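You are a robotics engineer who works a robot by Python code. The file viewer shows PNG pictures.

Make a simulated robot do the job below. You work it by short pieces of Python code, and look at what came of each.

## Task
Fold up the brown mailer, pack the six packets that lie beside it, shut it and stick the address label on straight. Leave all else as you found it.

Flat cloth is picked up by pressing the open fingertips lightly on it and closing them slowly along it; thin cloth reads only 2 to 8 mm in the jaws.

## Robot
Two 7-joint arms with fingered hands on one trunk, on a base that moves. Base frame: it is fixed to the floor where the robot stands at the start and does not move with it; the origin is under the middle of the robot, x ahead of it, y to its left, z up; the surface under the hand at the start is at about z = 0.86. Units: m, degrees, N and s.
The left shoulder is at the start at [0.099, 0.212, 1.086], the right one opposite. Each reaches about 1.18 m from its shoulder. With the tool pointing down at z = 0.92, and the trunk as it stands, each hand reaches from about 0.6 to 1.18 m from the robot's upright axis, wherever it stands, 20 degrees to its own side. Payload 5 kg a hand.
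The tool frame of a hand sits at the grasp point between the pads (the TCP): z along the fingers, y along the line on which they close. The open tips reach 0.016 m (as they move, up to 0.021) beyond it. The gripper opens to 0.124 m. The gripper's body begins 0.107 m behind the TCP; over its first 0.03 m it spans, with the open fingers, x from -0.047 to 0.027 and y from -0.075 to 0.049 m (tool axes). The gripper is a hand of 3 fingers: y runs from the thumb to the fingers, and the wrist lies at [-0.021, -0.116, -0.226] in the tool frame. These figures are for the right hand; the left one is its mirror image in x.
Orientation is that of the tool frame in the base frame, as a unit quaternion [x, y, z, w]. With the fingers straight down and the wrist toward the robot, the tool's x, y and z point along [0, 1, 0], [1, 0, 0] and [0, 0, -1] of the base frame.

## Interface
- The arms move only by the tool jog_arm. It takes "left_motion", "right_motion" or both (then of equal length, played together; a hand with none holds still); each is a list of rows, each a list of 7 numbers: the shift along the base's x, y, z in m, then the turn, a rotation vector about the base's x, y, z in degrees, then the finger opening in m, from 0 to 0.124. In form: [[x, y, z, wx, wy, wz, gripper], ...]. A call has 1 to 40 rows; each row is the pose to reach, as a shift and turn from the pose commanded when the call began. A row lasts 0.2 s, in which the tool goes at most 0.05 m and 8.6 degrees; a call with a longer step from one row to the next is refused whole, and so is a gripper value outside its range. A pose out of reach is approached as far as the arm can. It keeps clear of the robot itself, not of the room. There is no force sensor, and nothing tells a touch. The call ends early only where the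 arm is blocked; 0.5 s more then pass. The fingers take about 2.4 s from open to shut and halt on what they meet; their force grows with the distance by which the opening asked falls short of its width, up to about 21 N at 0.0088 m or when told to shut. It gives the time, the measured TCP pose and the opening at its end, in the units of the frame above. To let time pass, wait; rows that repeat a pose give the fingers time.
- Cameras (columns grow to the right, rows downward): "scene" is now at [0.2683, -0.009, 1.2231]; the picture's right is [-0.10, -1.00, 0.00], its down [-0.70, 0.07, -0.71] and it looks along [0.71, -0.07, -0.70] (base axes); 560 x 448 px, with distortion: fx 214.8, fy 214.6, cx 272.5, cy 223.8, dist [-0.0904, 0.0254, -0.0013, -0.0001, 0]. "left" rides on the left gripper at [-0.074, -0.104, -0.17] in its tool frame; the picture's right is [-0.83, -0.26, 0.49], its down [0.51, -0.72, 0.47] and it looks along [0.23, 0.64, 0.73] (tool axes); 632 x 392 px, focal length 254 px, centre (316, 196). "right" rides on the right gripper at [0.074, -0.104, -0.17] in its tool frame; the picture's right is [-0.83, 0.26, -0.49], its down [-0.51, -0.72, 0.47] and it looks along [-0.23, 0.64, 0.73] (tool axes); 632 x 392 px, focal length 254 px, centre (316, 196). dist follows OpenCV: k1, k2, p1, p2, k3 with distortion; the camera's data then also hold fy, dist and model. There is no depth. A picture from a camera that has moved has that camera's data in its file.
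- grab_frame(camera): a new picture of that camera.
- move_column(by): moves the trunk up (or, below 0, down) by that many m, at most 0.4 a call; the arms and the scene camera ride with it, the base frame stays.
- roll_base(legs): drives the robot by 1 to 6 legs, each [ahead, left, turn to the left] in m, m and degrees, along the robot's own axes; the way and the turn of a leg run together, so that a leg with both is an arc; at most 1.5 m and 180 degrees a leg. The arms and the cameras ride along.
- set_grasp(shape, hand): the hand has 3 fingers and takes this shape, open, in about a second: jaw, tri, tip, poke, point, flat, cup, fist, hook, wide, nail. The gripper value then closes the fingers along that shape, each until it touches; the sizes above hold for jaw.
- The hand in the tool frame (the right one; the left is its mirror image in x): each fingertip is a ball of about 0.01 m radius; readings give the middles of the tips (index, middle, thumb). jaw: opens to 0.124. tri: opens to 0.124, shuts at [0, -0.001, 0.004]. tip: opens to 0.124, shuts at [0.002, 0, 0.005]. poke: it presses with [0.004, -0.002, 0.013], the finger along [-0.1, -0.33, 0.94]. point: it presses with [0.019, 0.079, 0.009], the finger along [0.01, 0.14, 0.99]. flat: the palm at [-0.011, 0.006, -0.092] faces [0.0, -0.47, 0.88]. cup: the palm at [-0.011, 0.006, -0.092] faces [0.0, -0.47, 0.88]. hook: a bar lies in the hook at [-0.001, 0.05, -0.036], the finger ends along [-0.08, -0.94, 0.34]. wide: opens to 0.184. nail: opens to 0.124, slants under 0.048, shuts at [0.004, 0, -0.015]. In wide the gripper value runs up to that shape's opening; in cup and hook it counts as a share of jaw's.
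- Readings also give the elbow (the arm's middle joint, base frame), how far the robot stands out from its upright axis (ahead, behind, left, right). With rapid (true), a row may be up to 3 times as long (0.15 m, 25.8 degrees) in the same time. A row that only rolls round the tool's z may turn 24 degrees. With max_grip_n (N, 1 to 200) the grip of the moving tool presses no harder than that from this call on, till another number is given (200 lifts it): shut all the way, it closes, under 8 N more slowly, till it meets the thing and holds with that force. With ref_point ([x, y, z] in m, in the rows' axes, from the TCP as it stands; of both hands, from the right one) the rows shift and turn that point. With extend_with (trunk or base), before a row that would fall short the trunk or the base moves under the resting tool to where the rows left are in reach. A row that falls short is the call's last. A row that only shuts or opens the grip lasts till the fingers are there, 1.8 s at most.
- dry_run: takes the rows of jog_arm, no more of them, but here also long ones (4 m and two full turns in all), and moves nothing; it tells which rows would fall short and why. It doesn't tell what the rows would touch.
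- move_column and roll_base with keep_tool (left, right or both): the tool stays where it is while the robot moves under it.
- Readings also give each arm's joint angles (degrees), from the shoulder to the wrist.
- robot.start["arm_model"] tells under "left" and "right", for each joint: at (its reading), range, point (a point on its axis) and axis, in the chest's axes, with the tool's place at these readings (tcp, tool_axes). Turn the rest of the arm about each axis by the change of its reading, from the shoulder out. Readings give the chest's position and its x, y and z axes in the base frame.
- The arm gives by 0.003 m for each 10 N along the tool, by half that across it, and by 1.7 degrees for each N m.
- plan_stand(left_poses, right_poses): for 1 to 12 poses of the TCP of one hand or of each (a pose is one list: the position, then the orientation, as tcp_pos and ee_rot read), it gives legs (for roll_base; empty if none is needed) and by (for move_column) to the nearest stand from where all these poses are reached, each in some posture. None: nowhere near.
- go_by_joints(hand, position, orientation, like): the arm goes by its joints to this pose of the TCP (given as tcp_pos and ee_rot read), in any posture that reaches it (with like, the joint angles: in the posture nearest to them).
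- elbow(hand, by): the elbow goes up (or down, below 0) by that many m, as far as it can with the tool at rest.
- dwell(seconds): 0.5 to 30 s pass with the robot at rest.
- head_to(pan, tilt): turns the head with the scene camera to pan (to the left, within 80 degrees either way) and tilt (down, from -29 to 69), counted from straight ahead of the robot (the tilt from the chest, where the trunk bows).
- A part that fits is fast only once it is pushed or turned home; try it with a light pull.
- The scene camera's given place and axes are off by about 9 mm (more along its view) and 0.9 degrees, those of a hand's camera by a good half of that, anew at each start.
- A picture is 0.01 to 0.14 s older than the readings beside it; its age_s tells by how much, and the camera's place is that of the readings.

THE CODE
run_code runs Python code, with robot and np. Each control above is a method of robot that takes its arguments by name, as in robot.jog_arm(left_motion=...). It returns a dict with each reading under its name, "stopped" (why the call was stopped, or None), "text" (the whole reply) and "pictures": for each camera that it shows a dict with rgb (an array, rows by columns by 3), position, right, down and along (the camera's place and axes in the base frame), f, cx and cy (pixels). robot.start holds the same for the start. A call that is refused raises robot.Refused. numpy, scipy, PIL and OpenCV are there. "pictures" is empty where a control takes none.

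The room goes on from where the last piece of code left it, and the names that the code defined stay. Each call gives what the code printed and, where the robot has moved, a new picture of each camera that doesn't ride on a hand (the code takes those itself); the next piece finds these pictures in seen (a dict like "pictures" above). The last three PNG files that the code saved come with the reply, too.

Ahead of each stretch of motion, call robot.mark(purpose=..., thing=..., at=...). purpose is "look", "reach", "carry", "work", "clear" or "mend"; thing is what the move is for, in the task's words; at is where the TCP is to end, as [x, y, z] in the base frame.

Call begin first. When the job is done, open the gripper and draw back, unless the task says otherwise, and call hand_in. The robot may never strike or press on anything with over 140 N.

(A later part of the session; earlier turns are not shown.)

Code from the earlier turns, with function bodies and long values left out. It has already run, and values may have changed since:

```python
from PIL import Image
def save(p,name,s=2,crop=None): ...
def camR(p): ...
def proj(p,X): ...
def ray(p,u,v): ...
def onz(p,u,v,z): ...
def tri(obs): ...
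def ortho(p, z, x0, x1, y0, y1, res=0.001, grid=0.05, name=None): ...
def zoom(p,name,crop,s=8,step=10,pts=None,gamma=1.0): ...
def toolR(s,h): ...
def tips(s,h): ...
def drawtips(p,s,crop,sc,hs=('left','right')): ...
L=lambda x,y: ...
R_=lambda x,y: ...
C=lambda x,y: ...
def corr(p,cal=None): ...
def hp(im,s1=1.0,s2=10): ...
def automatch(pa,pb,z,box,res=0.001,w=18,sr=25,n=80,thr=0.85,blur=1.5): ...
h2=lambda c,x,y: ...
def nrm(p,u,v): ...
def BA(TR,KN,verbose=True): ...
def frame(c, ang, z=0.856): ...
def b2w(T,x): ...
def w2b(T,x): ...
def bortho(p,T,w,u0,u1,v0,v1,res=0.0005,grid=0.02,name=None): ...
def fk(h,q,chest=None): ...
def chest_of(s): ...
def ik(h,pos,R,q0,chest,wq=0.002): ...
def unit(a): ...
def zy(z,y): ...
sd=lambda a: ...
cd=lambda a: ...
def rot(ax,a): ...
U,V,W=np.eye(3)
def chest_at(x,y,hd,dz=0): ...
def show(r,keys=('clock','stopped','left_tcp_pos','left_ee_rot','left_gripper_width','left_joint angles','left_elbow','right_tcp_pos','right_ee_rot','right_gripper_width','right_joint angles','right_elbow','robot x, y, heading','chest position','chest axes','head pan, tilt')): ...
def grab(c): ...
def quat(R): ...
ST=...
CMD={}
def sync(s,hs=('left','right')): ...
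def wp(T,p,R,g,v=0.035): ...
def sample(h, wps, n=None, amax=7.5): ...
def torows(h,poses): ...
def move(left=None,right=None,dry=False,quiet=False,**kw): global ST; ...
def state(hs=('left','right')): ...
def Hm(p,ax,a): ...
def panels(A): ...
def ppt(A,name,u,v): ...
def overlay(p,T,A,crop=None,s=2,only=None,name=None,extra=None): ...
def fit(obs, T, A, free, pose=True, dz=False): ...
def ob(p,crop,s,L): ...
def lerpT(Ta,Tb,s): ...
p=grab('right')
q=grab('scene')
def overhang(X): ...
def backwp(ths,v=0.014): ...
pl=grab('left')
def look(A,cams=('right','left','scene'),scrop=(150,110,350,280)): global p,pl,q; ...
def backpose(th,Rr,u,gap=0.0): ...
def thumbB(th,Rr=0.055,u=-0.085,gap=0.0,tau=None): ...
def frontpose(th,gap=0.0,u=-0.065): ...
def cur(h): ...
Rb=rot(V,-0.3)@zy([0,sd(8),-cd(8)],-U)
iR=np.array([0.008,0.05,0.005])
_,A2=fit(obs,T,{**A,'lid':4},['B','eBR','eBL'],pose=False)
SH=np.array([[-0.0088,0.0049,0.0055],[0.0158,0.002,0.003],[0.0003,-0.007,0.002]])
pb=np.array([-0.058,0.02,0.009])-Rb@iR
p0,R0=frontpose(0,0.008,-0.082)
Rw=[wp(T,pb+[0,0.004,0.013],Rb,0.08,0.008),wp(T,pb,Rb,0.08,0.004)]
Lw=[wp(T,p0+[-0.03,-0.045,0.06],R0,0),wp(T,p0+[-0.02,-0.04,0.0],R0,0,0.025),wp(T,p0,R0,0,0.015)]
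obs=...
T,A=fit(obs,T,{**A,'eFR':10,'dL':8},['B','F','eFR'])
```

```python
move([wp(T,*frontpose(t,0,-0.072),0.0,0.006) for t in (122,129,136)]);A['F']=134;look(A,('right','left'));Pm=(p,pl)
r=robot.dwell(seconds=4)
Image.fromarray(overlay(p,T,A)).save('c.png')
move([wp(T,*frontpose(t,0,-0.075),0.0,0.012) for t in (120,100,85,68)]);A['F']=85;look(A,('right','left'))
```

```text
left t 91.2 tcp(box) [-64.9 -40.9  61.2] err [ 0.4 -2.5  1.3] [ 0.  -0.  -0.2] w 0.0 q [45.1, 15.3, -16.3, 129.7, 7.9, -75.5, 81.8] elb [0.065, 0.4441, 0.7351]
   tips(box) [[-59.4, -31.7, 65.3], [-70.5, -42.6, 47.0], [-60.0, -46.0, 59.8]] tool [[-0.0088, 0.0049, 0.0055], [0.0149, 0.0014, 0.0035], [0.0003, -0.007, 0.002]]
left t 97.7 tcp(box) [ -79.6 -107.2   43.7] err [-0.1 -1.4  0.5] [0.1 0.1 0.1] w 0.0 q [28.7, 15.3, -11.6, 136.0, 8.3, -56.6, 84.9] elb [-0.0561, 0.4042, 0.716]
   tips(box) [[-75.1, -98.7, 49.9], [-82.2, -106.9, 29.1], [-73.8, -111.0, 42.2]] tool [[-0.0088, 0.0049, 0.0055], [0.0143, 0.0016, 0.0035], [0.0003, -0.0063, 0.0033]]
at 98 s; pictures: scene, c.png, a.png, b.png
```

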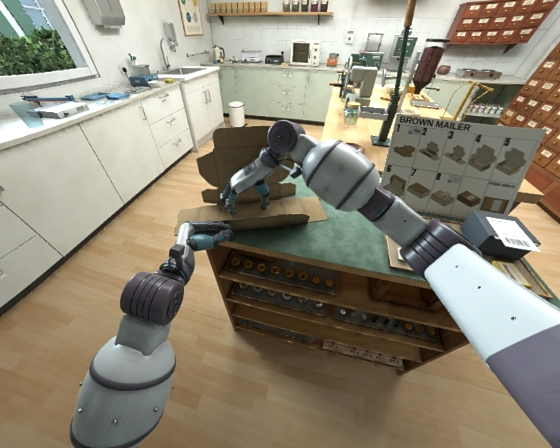

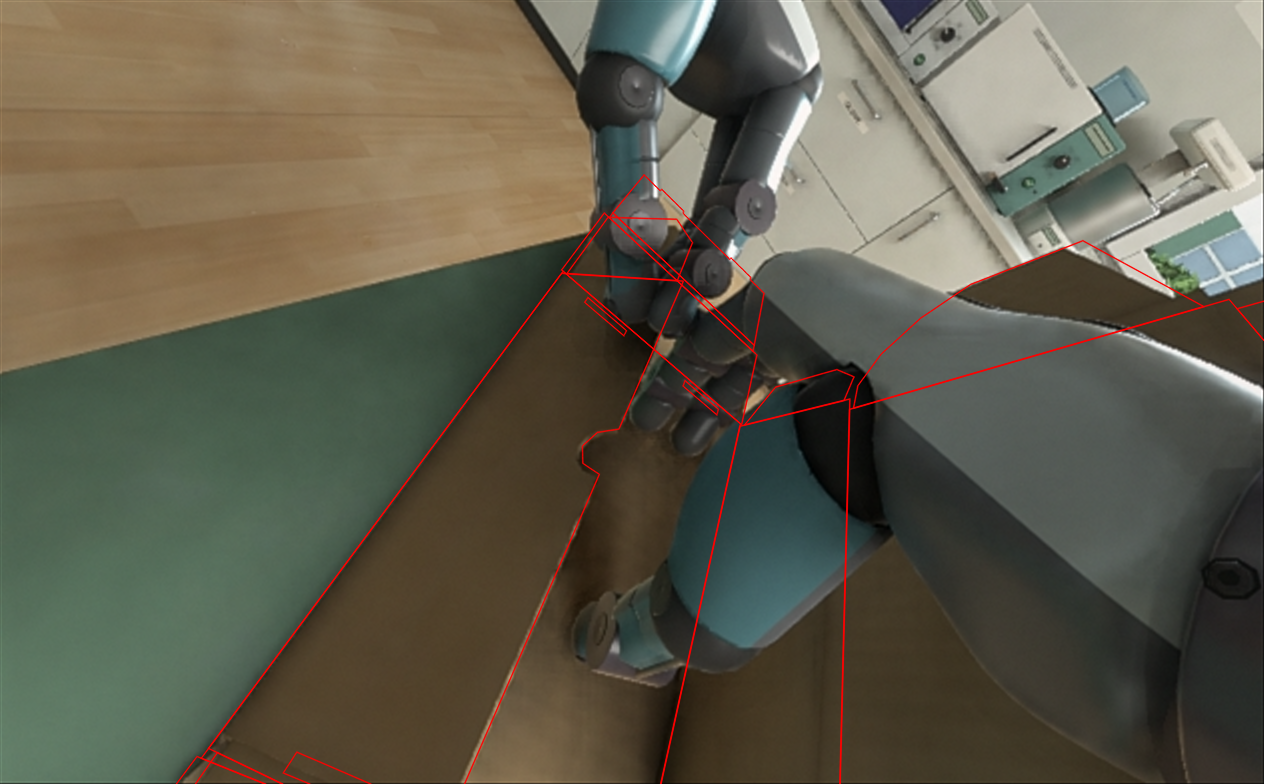

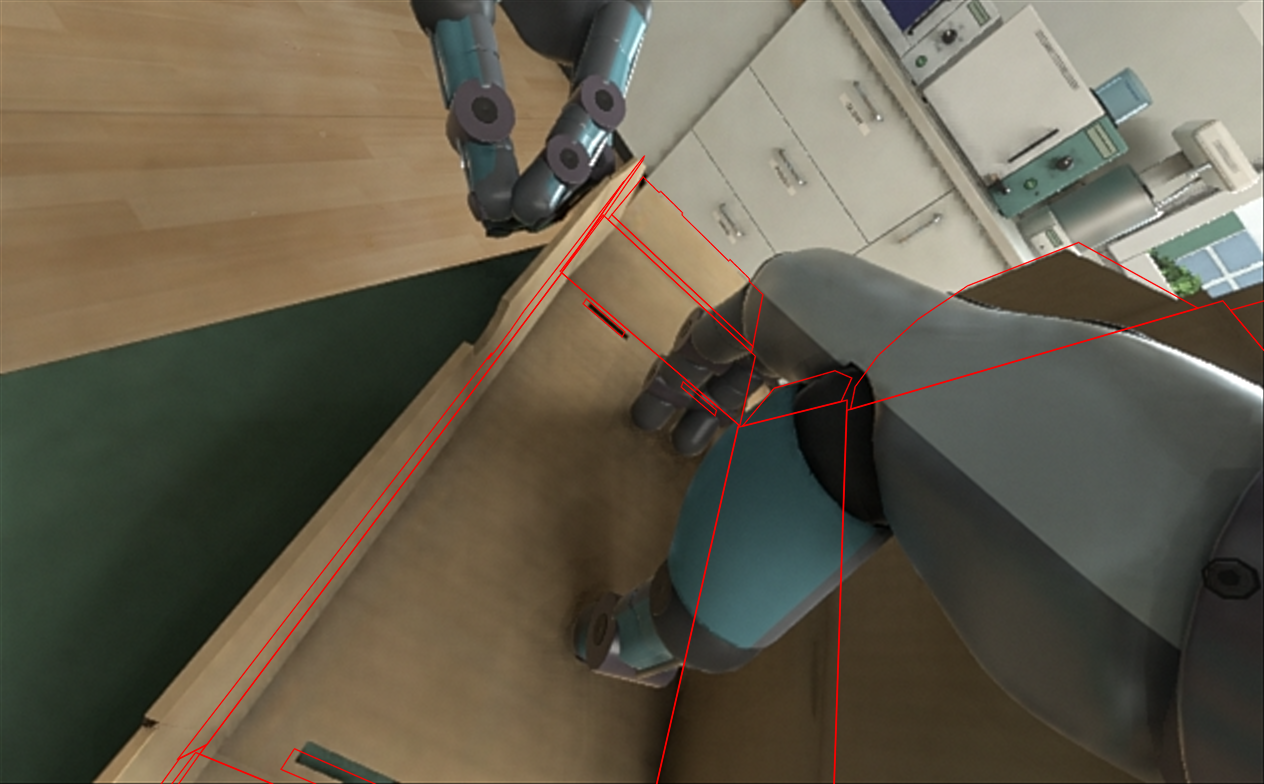

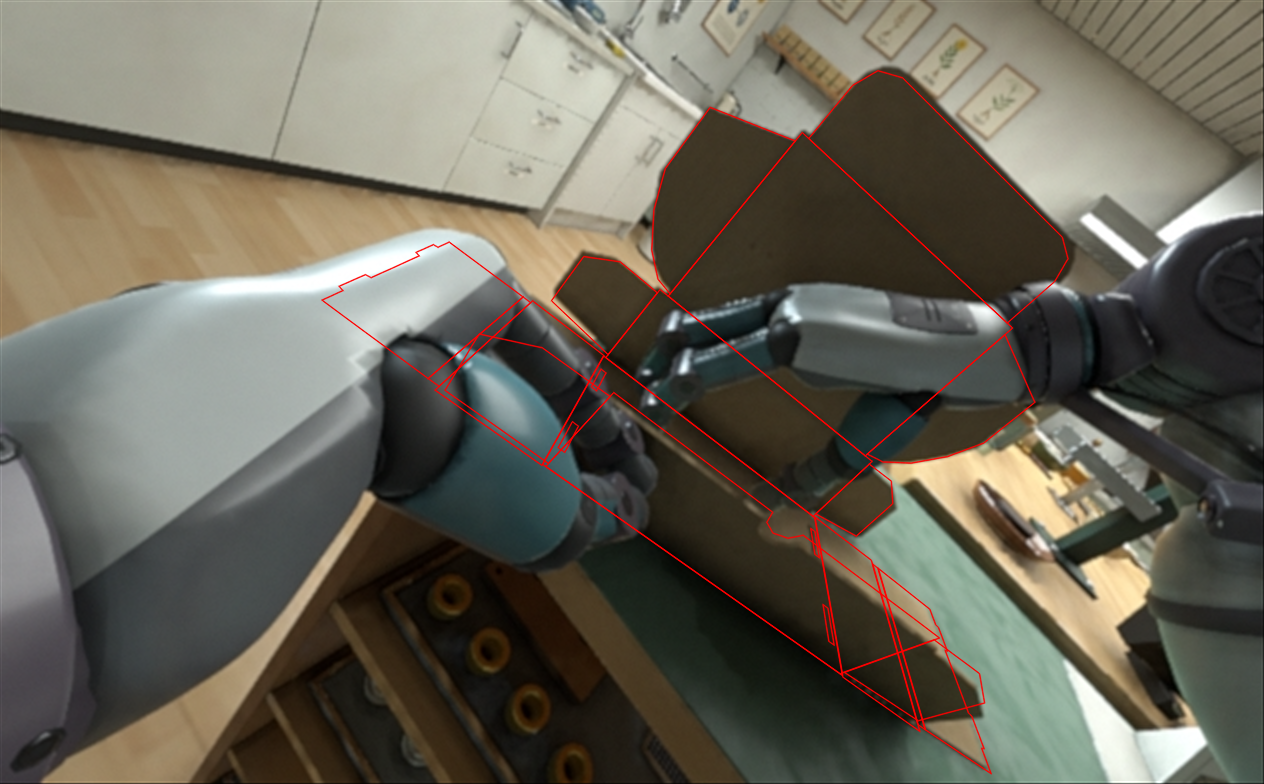

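```python
obs=ob(p,(0,0),2,[(145,718,'F',106,-131),(465,341,'F',10,-131),(502,299,'F',-10,-131),(608,321,'base',-102.75,-35.5),(303,749,'base',102.75,-49)])+ob(pl,(0,0),2,[(803,131,'lid',-98.5,262),(710,107,'dL',-153,237),(895,505,'eBR',169,112),(859,538,'eBR',169,70),(991,771,'iR',241,-62)])
T,A=fit(obs,T,A,['B','F'])
pr_,Rr_=cur('right');pb=np.array([-0.058,0.024,0.0085])-Rb@iR
robot.mark(purpose='work',thing='brown mailer',at=b2w(T,frontpose(143,0,-0.072)[0]).round(3).tolist())
move(right=[wp(T,pr_+[0,0.003,0.012],Rr_,0.08,0.012),wp(T,pb+[0,0,0.012],Rb,0.08,0.015),wp(T,pb,Rb,0.08,0.006)])
move([wp(T,*frontpose(t,0,-0.072),0.0,0.011) for t in (85,100,115,128,137,143)]);A['F']=141;look(A,('right','left'))
```

```text
pose [679.5 301.   20.4 859.5] {'B': 78.8, 'F': 76.7} res [-0.6, 0.2, 5.2, -2.7, 3.9, -1.6, 1.9, 0.1, -1.4, 1.3, 0.2, -0.3, 0.1, -0.7, -0.8, -1.1, -1.4, -1.9, -1.4, 0.3]
right t 99.0 tcp(box) [-6.7 30.8 20.2] err [ 1.3 -0.5  5.4] [-0.1  0.3 -0.4] w 0.0802 q [91.3, 24.7, -52.3, 85.8, 80.7, -77.9, -46.7] elb [0.5266, -0.1638, 0.9792]
   tips(box) [[-55.6, 23.6, 14.6], [-55.3, 46.2, 17.5], [44.6, 31.5, 15.8]] tool [[0.0082, 0.0488, 0.0045], [-0.0146, 0.0487, 0.0048], [-0.0005, -0.0513, 0.0045]]
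left t 101.1 tcp(box) [-66.9 -36.7  60.4] err [-1.6 -3.2  4.1] [0.1 0.2 0.2] w 0.0 q [45.7, 16.0, -16.1, 128.3, 9.1, -74.6, 81.5] elb [0.0707, 0.4469, 0.7406]
   tips(box) [[-61.4, -27.5, 64.5], [-72.2, -40.5, 46.9], [-60.4, -41.4, 58.3]] tool [[-0.0088, 0.0049, 0.0055], [0.0148, -0.0004, 0.0024], [0.0, -0.0074, 0.0037]]
at 101 s; pictures: scene, a.png, b.png
```

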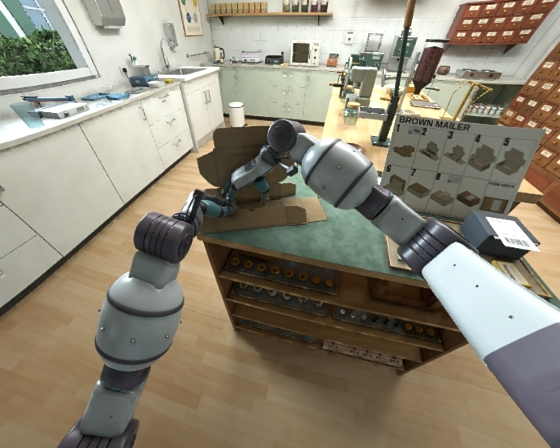

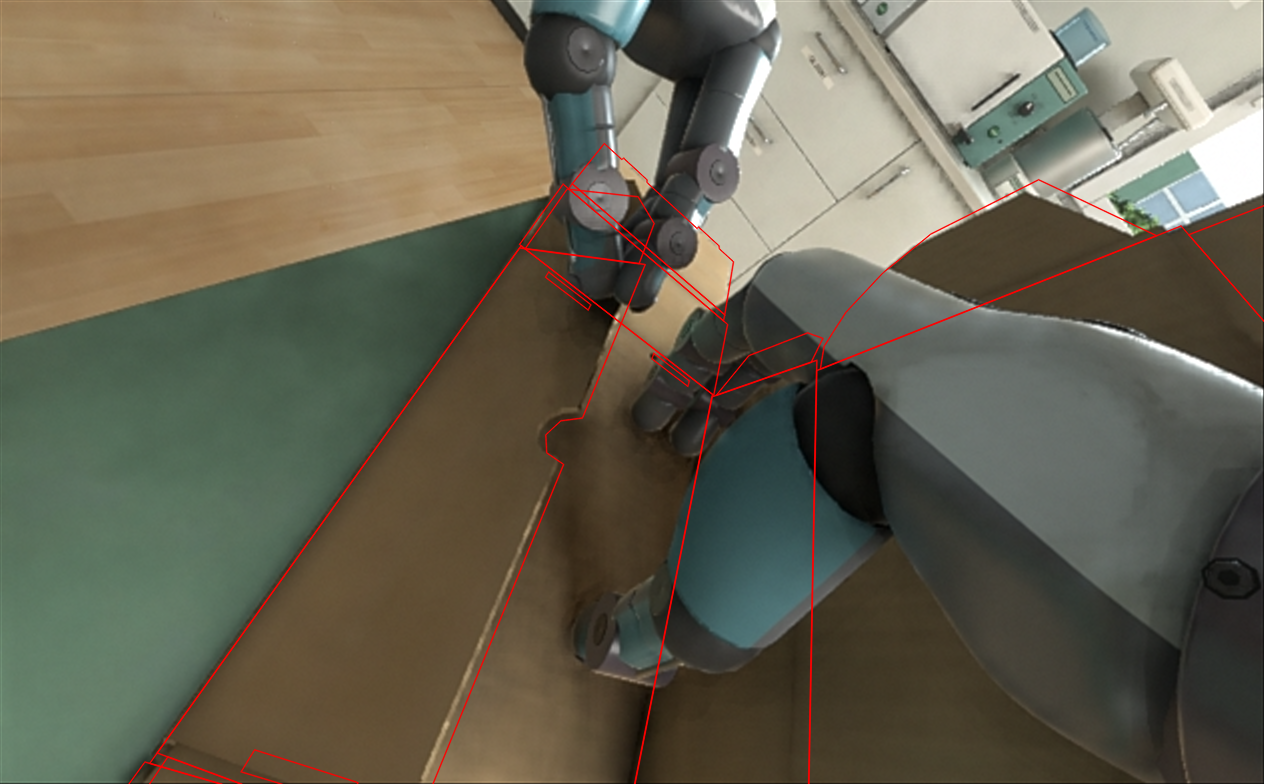

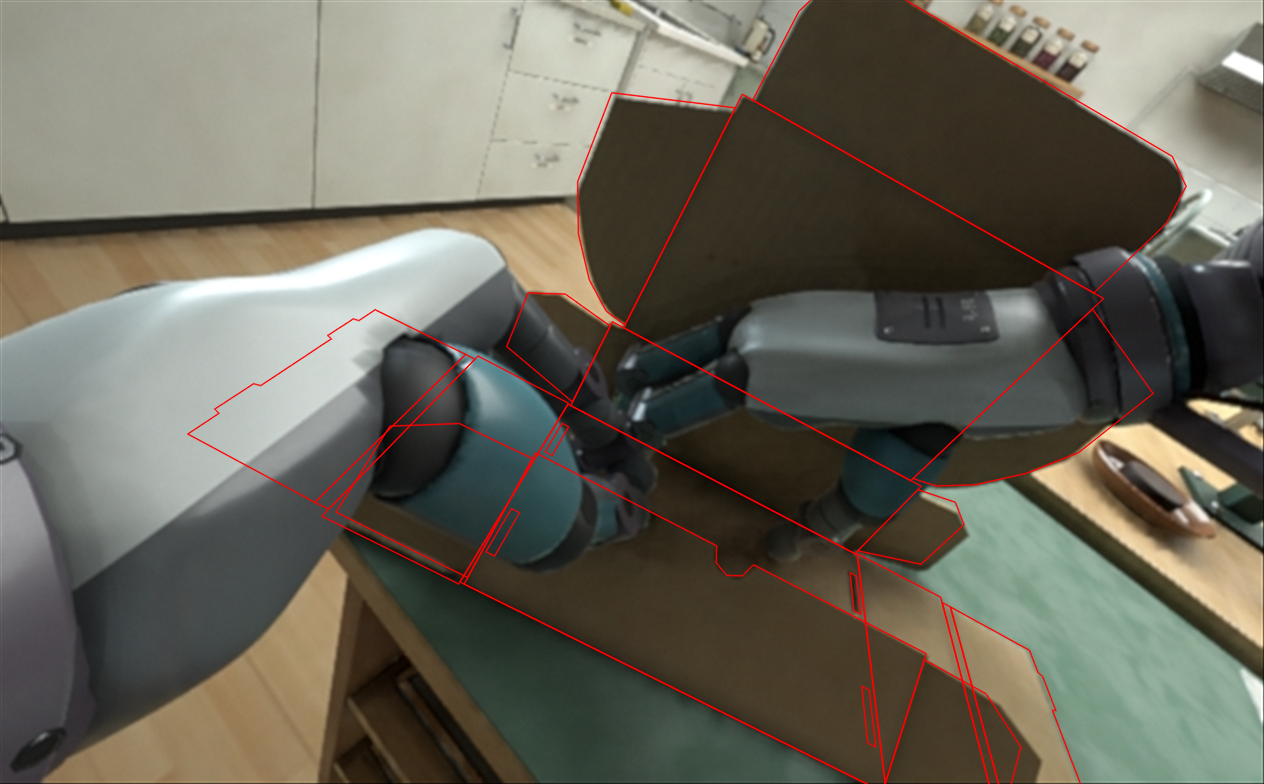

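```python
r=robot.dwell(seconds=4)
robot.mark(purpose='clear',thing='brown mailer',at=b2w(T,frontpose(70,0,-0.085)[0]).round(3).tolist())
move([wp(T,*frontpose(t,0,u_),0.0,0.012) for t,u_ in ((120,-0.073),(100,-0.075),(85,-0.08),(68,-0.085))]);A['F']=80;look(A,('right','left'))
```

```text
left t 107.3 tcp(box) [ -90.3 -106.2   43.3] err [-0.8 -0.4  0.1] [-0.1  0.1  0. ] w 0.0 q [29.0, 17.6, -10.1, 135.6, 11.8, -56.0, 84.6] elb [-0.0614, 0.4194, 0.7204]
   tips(box) [[-86.4, -96.8, 50.0], [-94.4, -106.1, 28.0], [-85.0, -110.7, 42.3]] tool [[-0.0093, 0.0059, 0.0052], [0.0155, 0.0023, 0.0025], [0.0002, -0.0066, 0.0023]]
at 107 s; pictures: scene, a.png, b.png
```

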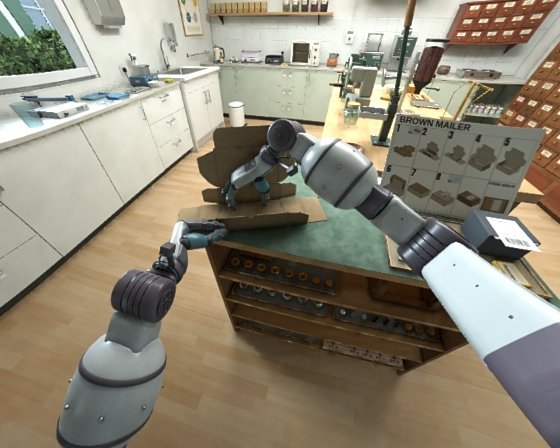

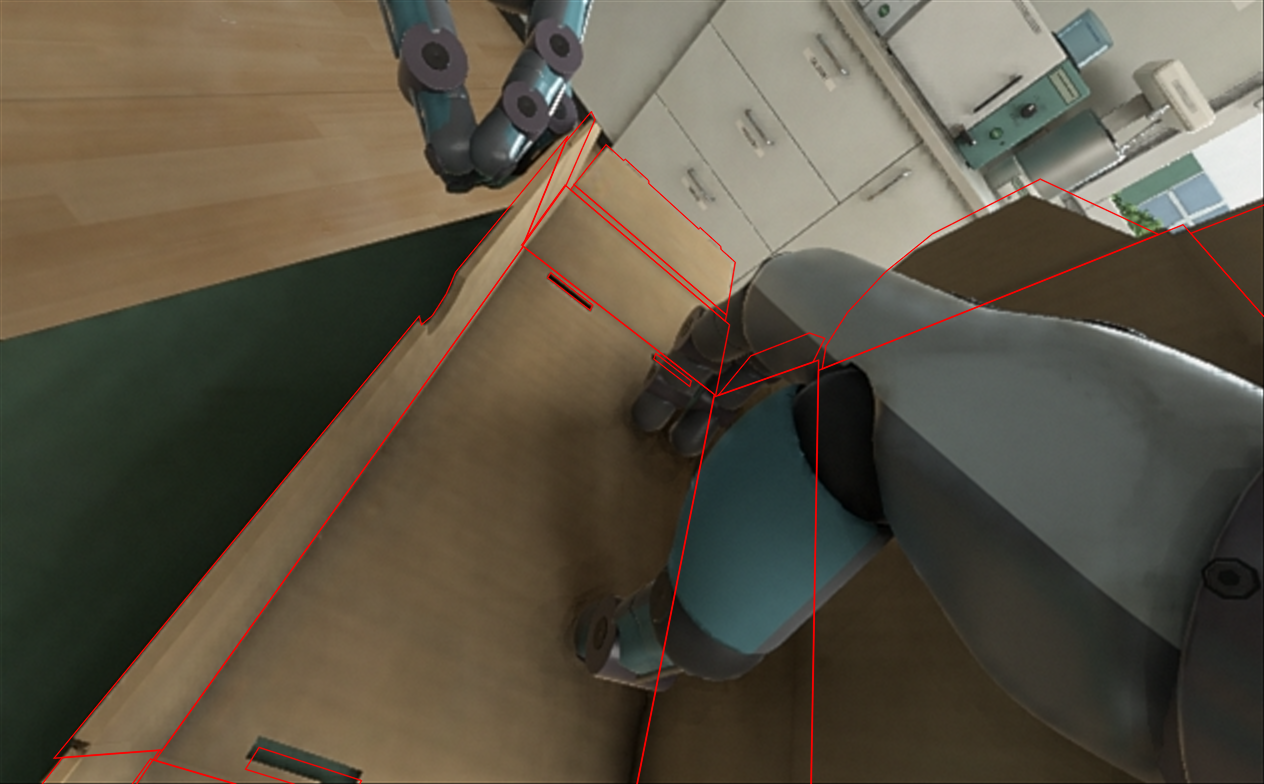

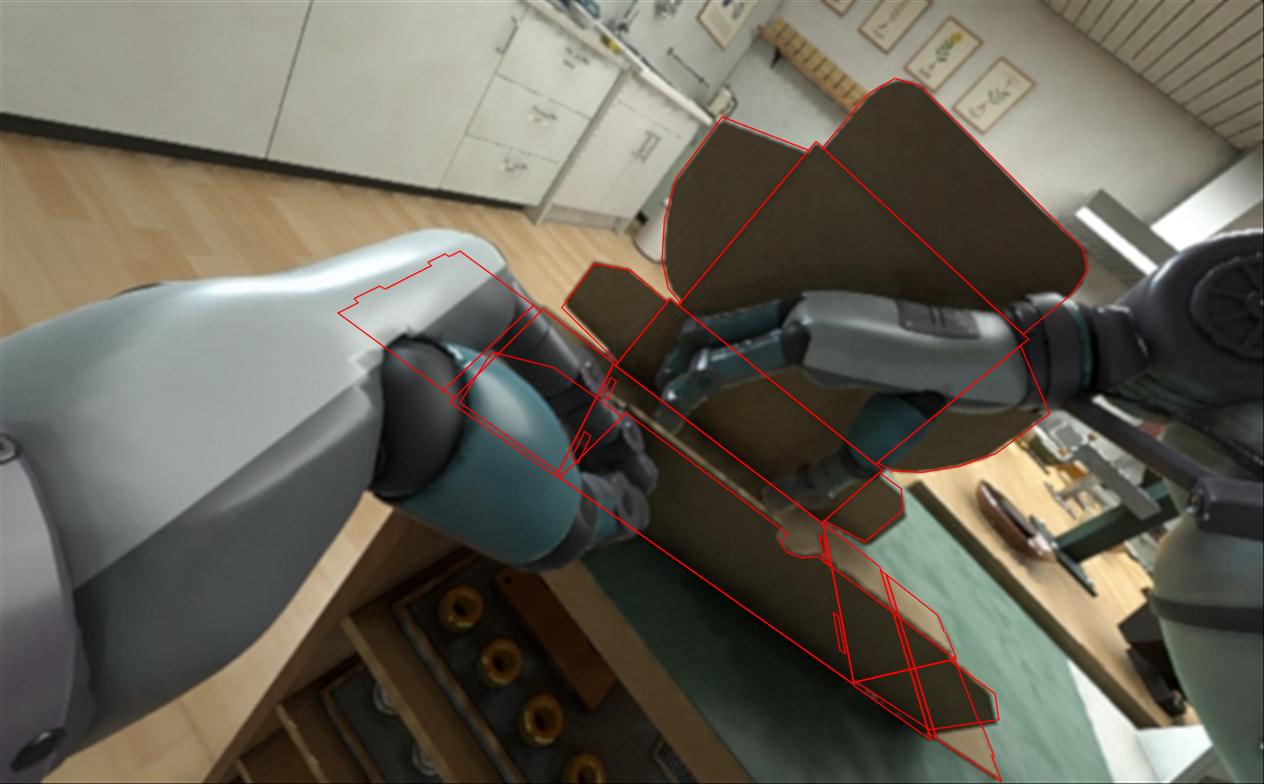

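```python
def side(s,roll,yaw=0): return rot(W,yaw)@zy([-s*sd(roll),0,-cd(roll)],V)
pc_,Rc=cur('left');pr_,Rr_=cur('right')
Lw=[wp(T,pc_+[-0.02,-0.02,0.05],Rc,0.02),wp(T,(-0.19,-0.07,0.13),zy([0.7,0.2,-0.7],[-0.2,1,0]),0.07),wp(T,(-0.215,0.009,0.105),side(-1,40),0.124)]
Rw=[wp(T,pr_+[0,-0.012,0.045],Rr_,0.08,0.02),wp(T,(0.04,-0.02,0.12),zy([-0.1,0.15,-1],[-1,0.3,0]),0.08),wp(T,(0.15,-0.03,0.135),zy([-0.4,0.1,-1],[-0.5,1,0]),0.1),wp(T,(0.215,0.009,0.105),side(1,40),0.124)]
move(Lw,Rw,dry=True)
robot.mark(purpose='reach',thing='brown mailer',at=b2w(T,(0.14,0.009,0.02)).round(3).tolist())
move(Lw,Rw,quiet=True)
for h in ('left','right'):
    ST=robot.set_grasp(shape='wide',hand=h);CMD[h][2]=0.184
state();A.update(F=80,eFR=-3,eFL=-3);look(A)
```

```text
17 rows: every row is in reach
left fingertips at the last pose, as now bent (base frame): [[0.622, 0.498, 0.967], [0.611, 0.515, 0.953], [0.608, 0.502, 0.962]]
right fingertips at the last pose, as now bent (base frame): [[0.806, 0.128, 0.967], [0.812, 0.111, 0.951], [0.715, 0.085, 0.963]]
left t 113.8 tcp(box) [-214.7    8.6  105.4] err [ 0.3 -0.4  0.4] [-0.1  0.   0. ] w 0.1836 q [62.5, 42.5, -13.2, 109.8, 63.9, -72.7, 45.8] elb [0.0729, 0.6542, 0.8895]
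   tips(box) [[-220.8, 110.5, 124.8], [-238.8, 111.1, 108.5], [-227.5, -94.2, 120.7]] tool [[-0.0079, 0.1018, -0.019], [0.0163, 0.1025, -0.018], [0.0002, -0.1028, -0.0198]]
right t 113.8 tcp(box) [215.8   6.8 105.5] err [ 0.8 -2.2  0.5] [-0.   0.  -0.2] w 0.182 q [71.0, 49.0, -26.6, 104.8, 72.9, -64.2, 43.3] elb [0.4221, -0.3797, 0.9498]
   tips(box) [[220.9, 106.5, 125.2], [238.0, 104.8, 108.0], [228.5, -95.0, 119.7]] tool [[0.009, 0.0998, -0.0182], [-0.0152, 0.0981, -0.016], [-0.0009, -0.1017, -0.0193]]
at 114 s; pictures: scene, a.png, b.png, c.png
```

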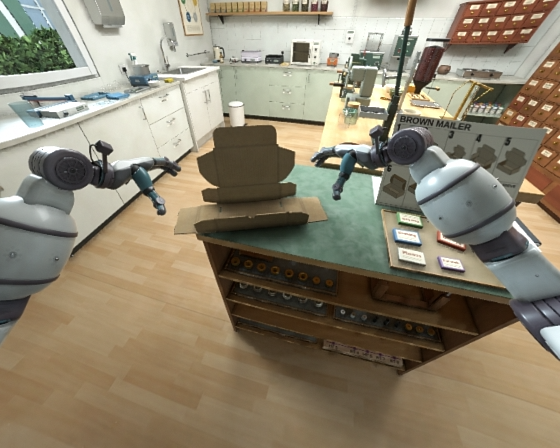

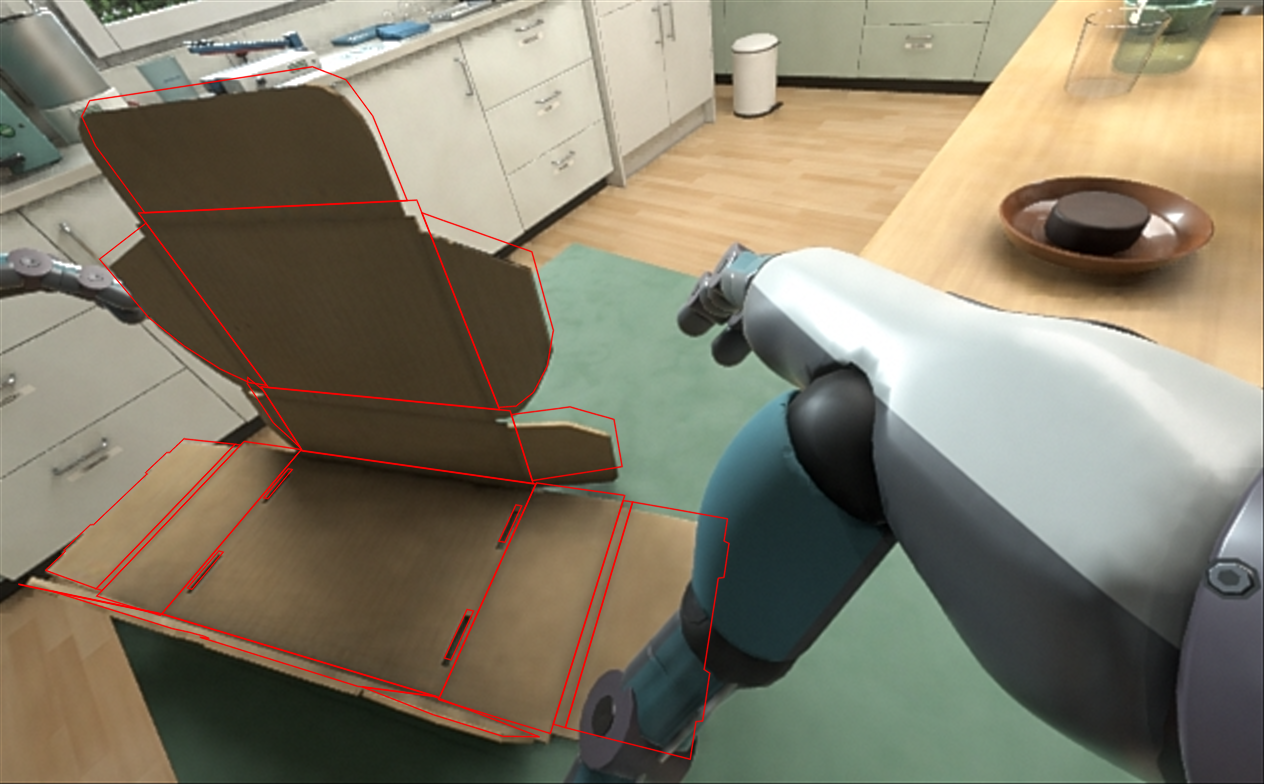

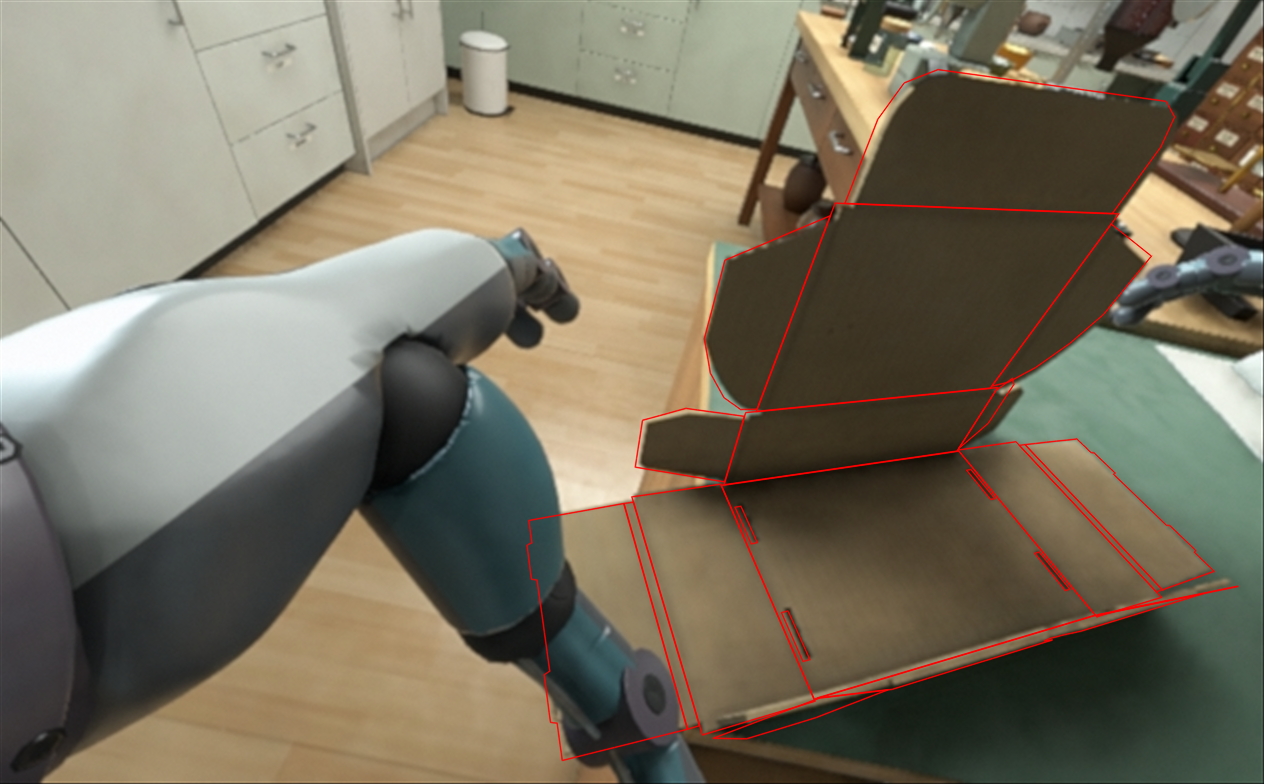

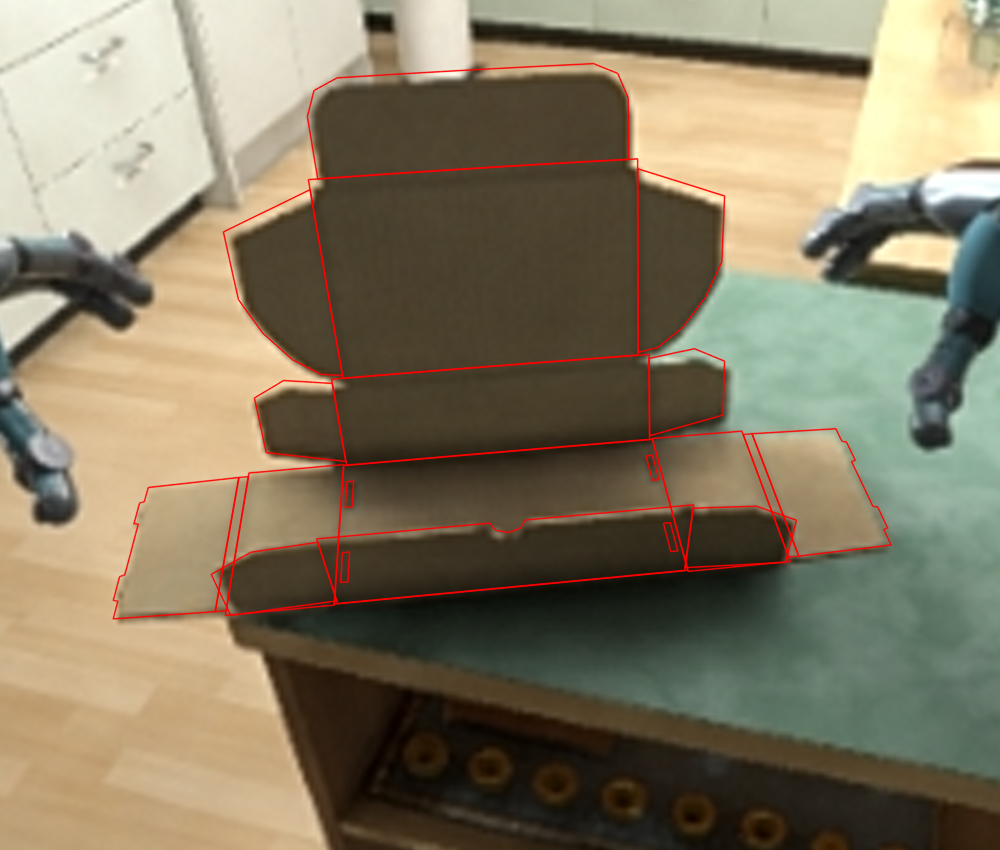

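```python
def tipz(g): return np.interp(g,[0,0.1,0.124,0.155,0.184],[0.004,0.005,0.0035,-0.005,-0.019])
def earwp(s,u,v,w,g,roll,sp=0.008):
    R=side(s,roll);return wp(T,np.array([s*u,v,w])-R@[0,0,tipz(g)],R,g,sp)
def earpath(s): return [earwp(s,0.185,0.009,0.075,0.184,40,0.03),earwp(s,0.150,0.009,0.037,0.184,40,0.018),earwp(s,0.150,0.005,0.036,0.15,42),earwp(s,0.148,0.003,0.035,0.115,44),earwp(s,0.143,0.001,0.035,0.08,46),earwp(s,0.132,0,0.035,0.058,48),earwp(s,0.11,-0.002,0.035,0.052,50)]
robot.mark(purpose='work',thing='brown mailer',at=b2w(T,(0.085,0,0.035)).round(3).tolist())
move(earpath(-1),earpath(1),dry=True)
move(earpath(-1),earpath(1),max_grip_n=21);A.update(eFR=92,eFL=92,eBR=100,eBL=100,F=84,B=84);look(A)
```

```text
20 rows: every row is in reach
left fingertips at the last pose, as now bent (base frame): [[0.729, 0.451, 0.916], [0.725, 0.465, 0.897], [0.536, 0.385, 0.91]]
right fingertips at the last pose, as now bent (base frame): [[0.814, 0.22, 0.916], [0.817, 0.206, 0.896], [0.627, 0.143, 0.91]]
left t 118.4 tcp(box) [-112.5   -3.1   39.4] err [ 0.9 -1.1  1.5] [-0.1 -0.1 -0. ] w 0.1696 q [55.4, 33.7, -16.1, 110.8, 57.9, -62.8, 49.4] elb [0.0728, 0.5881, 0.8241]
   tips(box) [[-116.1, 89.0, 52.2], [-131.3, 89.9, 34.4], [-120.2, -95.0, 46.1]] tool [[-0.0076, 0.0921, -0.011], [0.0158, 0.093, -0.0113], [-0.0001, -0.0919, -0.0101]]
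right t 118.4 tcp(box) [115.9  -1.8  39.5] err [2.5 0.2 1.6] [-0.2  0.1  0.1] w 0.17 q [63.1, 41.3, -28.1, 106.7, 67.5, -54.6, 48.0] elb [0.3991, -0.3386, 0.881]
   tips(box) [[119.1, 91.1, 52.6], [134.8, 91.2, 33.9], [123.7, -93.1, 46.7]] tool [[0.0082, 0.0928, -0.0112], [-0.0163, 0.093, -0.0113], [0.0004, -0.0913, -0.0102]]
at 118 s; pictures: scene, a.png, b.png, c.png
```

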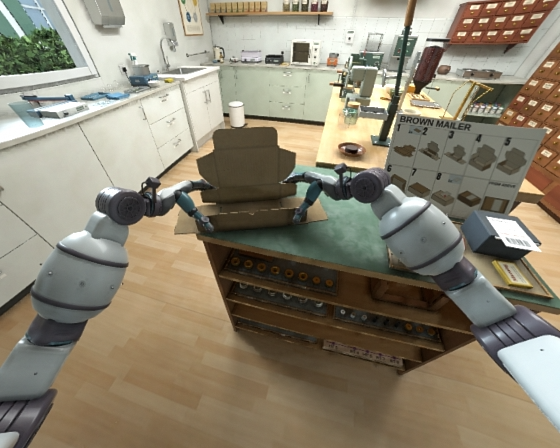

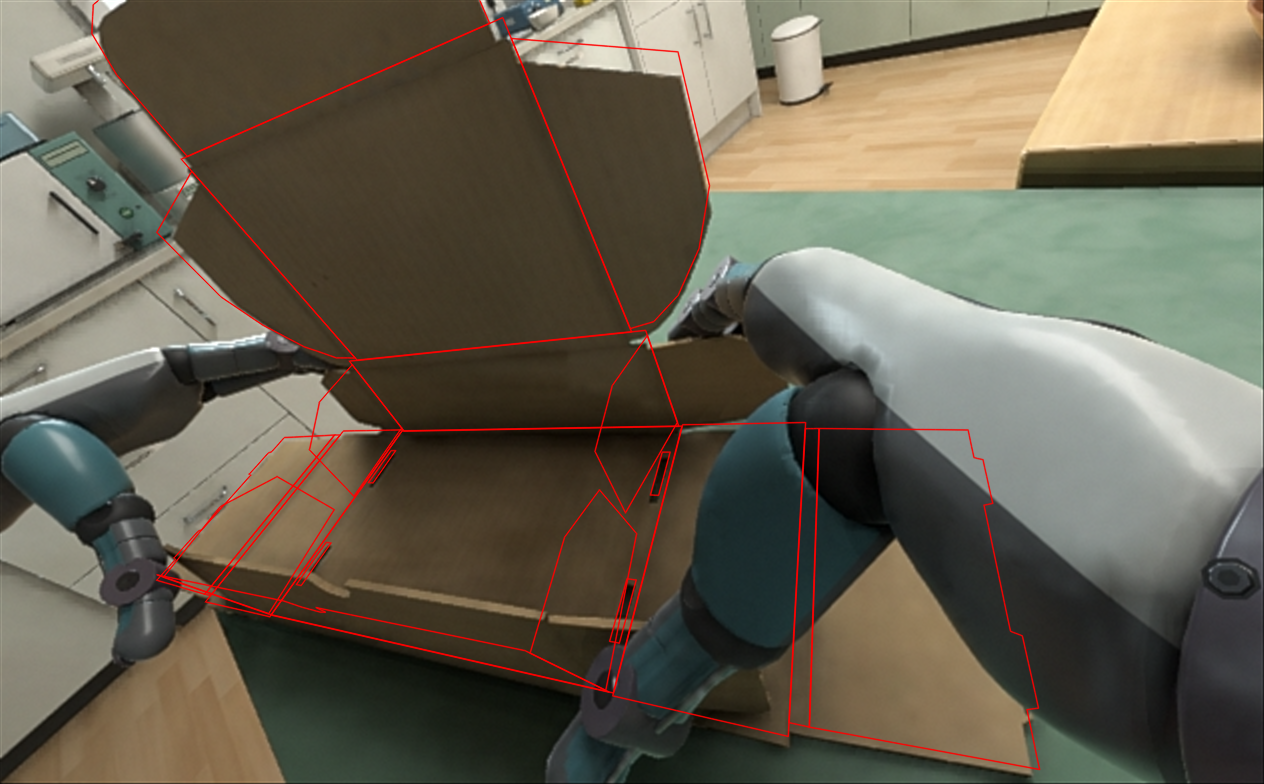

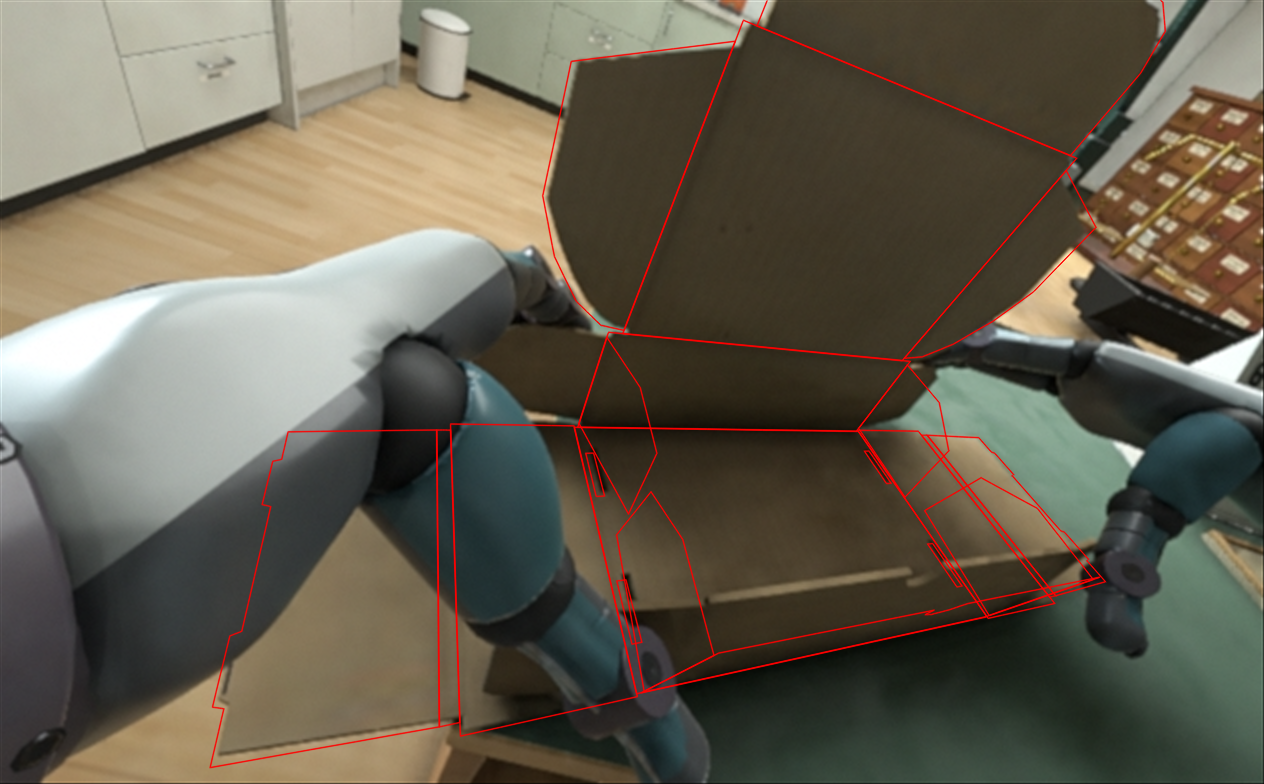

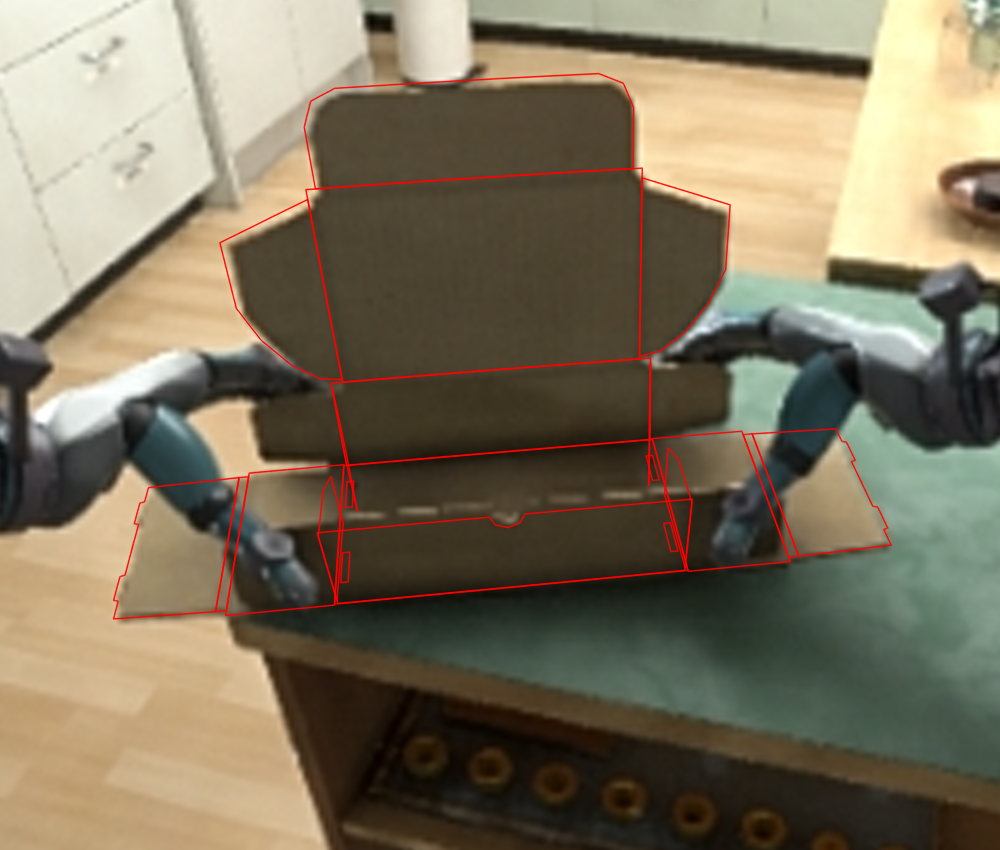

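```python
ST=robot.dwell(seconds=0.6);state();print(ST['text'][-600:])
```

```text
left t 119.1 tcp(box) [-112.7   -3.    39.4] err [ 0.7 -1.   1.5] [-0.1 -0.1 -0. ] w 0.1683 q [55.4, 33.7, -16.1, 110.9, 57.8, -62.8, 49.4] elb [0.0728, 0.5881, 0.8241]
   tips(box) [[-115.3, 87.3, 52.0], [-130.7, 89.2, 33.5], [-119.5, -93.6, 45.4]] tool [[-0.0081, 0.0903, -0.0102], [0.016, 0.0922, -0.0101], [-0.0002, -0.0906, -0.009]]
right t 119.1 tcp(box) [116.   -1.8  39.4] err [2.5 0.2 1.5] [-0.2  0.1  0.1] w 0.1703 q [63.1, 41.3, -28.1, 106.7, 67.5, -54.5, 48.0] elb [0.3991, -0.3386, 0.881]
   tips(box) [[119.5, 89.2, 52.0], [134.9, 91.2, 33.8], [123.8, -93.1, 46.6]] tool [[0.0076, 0.091, -0.0111], [-0.0163, 0.093, -0.0113], [0.0004, -0.0913, -0.0102]]
 0.1916, 0.8989]
right_ee_rot: [0.517, 0.744, 0.24, -0.349]
right_gripper_width: 0.1703
right_shape: wide
right_fingertips: [[0.0076, 0.091, -0.0111], [-0.0163, 0.093, -0.0113], [0.0004, -0.0913, -0.0102]]
right_joint angles: [63.1, 41.3, -28.1, 106.7, 67.5, -54.5, 48.0]
right_elbow: [0.3991, -0.3386, 0.881]
trunk travel left (down, up): [-0.374, 0.189]
robot x, y, heading: [-0.0444, 0.0553, 18.1]
stands out: [0.885, 0.279, 0.561, 0.611]
chest position: [0.0129, 0.0791, 1.1886]
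chest axes: [[0.8134, 0.262, -0.5194], [-0.3066, 0.9518, 0.0], [0.4944, 0.1593, 0.8545]]
head pan, tilt: [-5.7, 44.4]
at 119 s; pictures: scene
```

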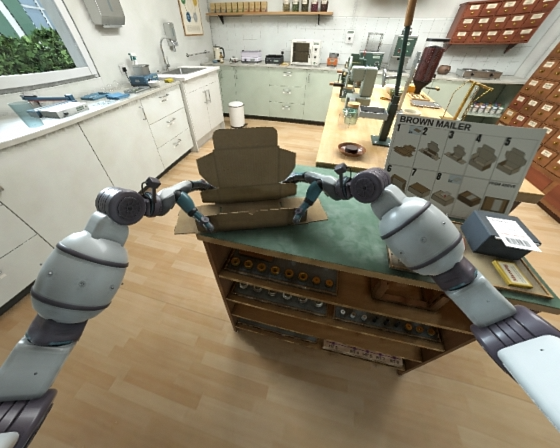

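```python
robot.mark(purpose='mend',thing='brown mailer',at=b2w(T,(0.14,0.005,0.02)).round(3).tolist())
ST=robot.elbow(hand='right',by=0.12);print(ST['right_elbow'],ST['right_joint angles'],ST['stopped'])
def earwp(s,u,v,w,g,roll,sp=0.008,pitch=3):
    R=rot(U,pitch)@side(s,roll);return wp(T,np.array([s*u,v,w])-R@[0,0,tipz(g)],R,g,sp)
for h in CMD: CMD[h][2]=0.184
def e1(s): return [earwp(s,0.156,0.007,0.031,0.184,62,0.015)]
def e2(s): return [earwp(s,0.156,0.004,0.031,0.14,62)]
move(e1(-1)+e2(-1),e1(1)+e2(1),max_grip_n=200);A.update(eFR=20,eFL=20,eBR=10,eBL=10,F=90,B=86);look(A)
```

```text
[0.4391, -0.4006, 0.9988] [80.6, 54.5, -56.1, 106.7, 74.0, -36.5, 56.8] None
left t 122.4 tcp(box) [-156.1    2.9   31.1] err [-0.8 -1.1  0.5] [-0.2  0.1  0. ] w 0.16 q [48.7, 33.7, -9.1, 106.1, 72.7, -52.9, 37.5] elb [0.0323, 0.5811, 0.8105]
   tips(box) [[-156.9, 87.8, 44.4], [-166.1, 84.8, 21.9], [-167.1, -91.7, 31.8]] tool [[-0.0076, 0.0854, -0.005], [0.0164, 0.0813, -0.0026], [0.0005, -0.0945, -0.0122]]
right t 122.4 tcp(box) [156.4   4.   32.3] err [ 1.1 -0.1  1.7] [-0.   0.1  0.1] w 0.1568 q [72.2, 56.2, -50.2, 101.2, 100.3, -26.4, 31.9] elb [0.4093, -0.4194, 0.9781]
   tips(box) [[157.2, 82.8, 45.5], [170.3, 89.7, 26.0], [156.6, -66.0, 28.6]] tool [[0.0076, 0.0794, -0.0052], [-0.0161, 0.0853, -0.0075], [-0.0001, -0.0701, 0.0]]
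at 125 s; pictures: scene, a.png, b.png, c.png
```

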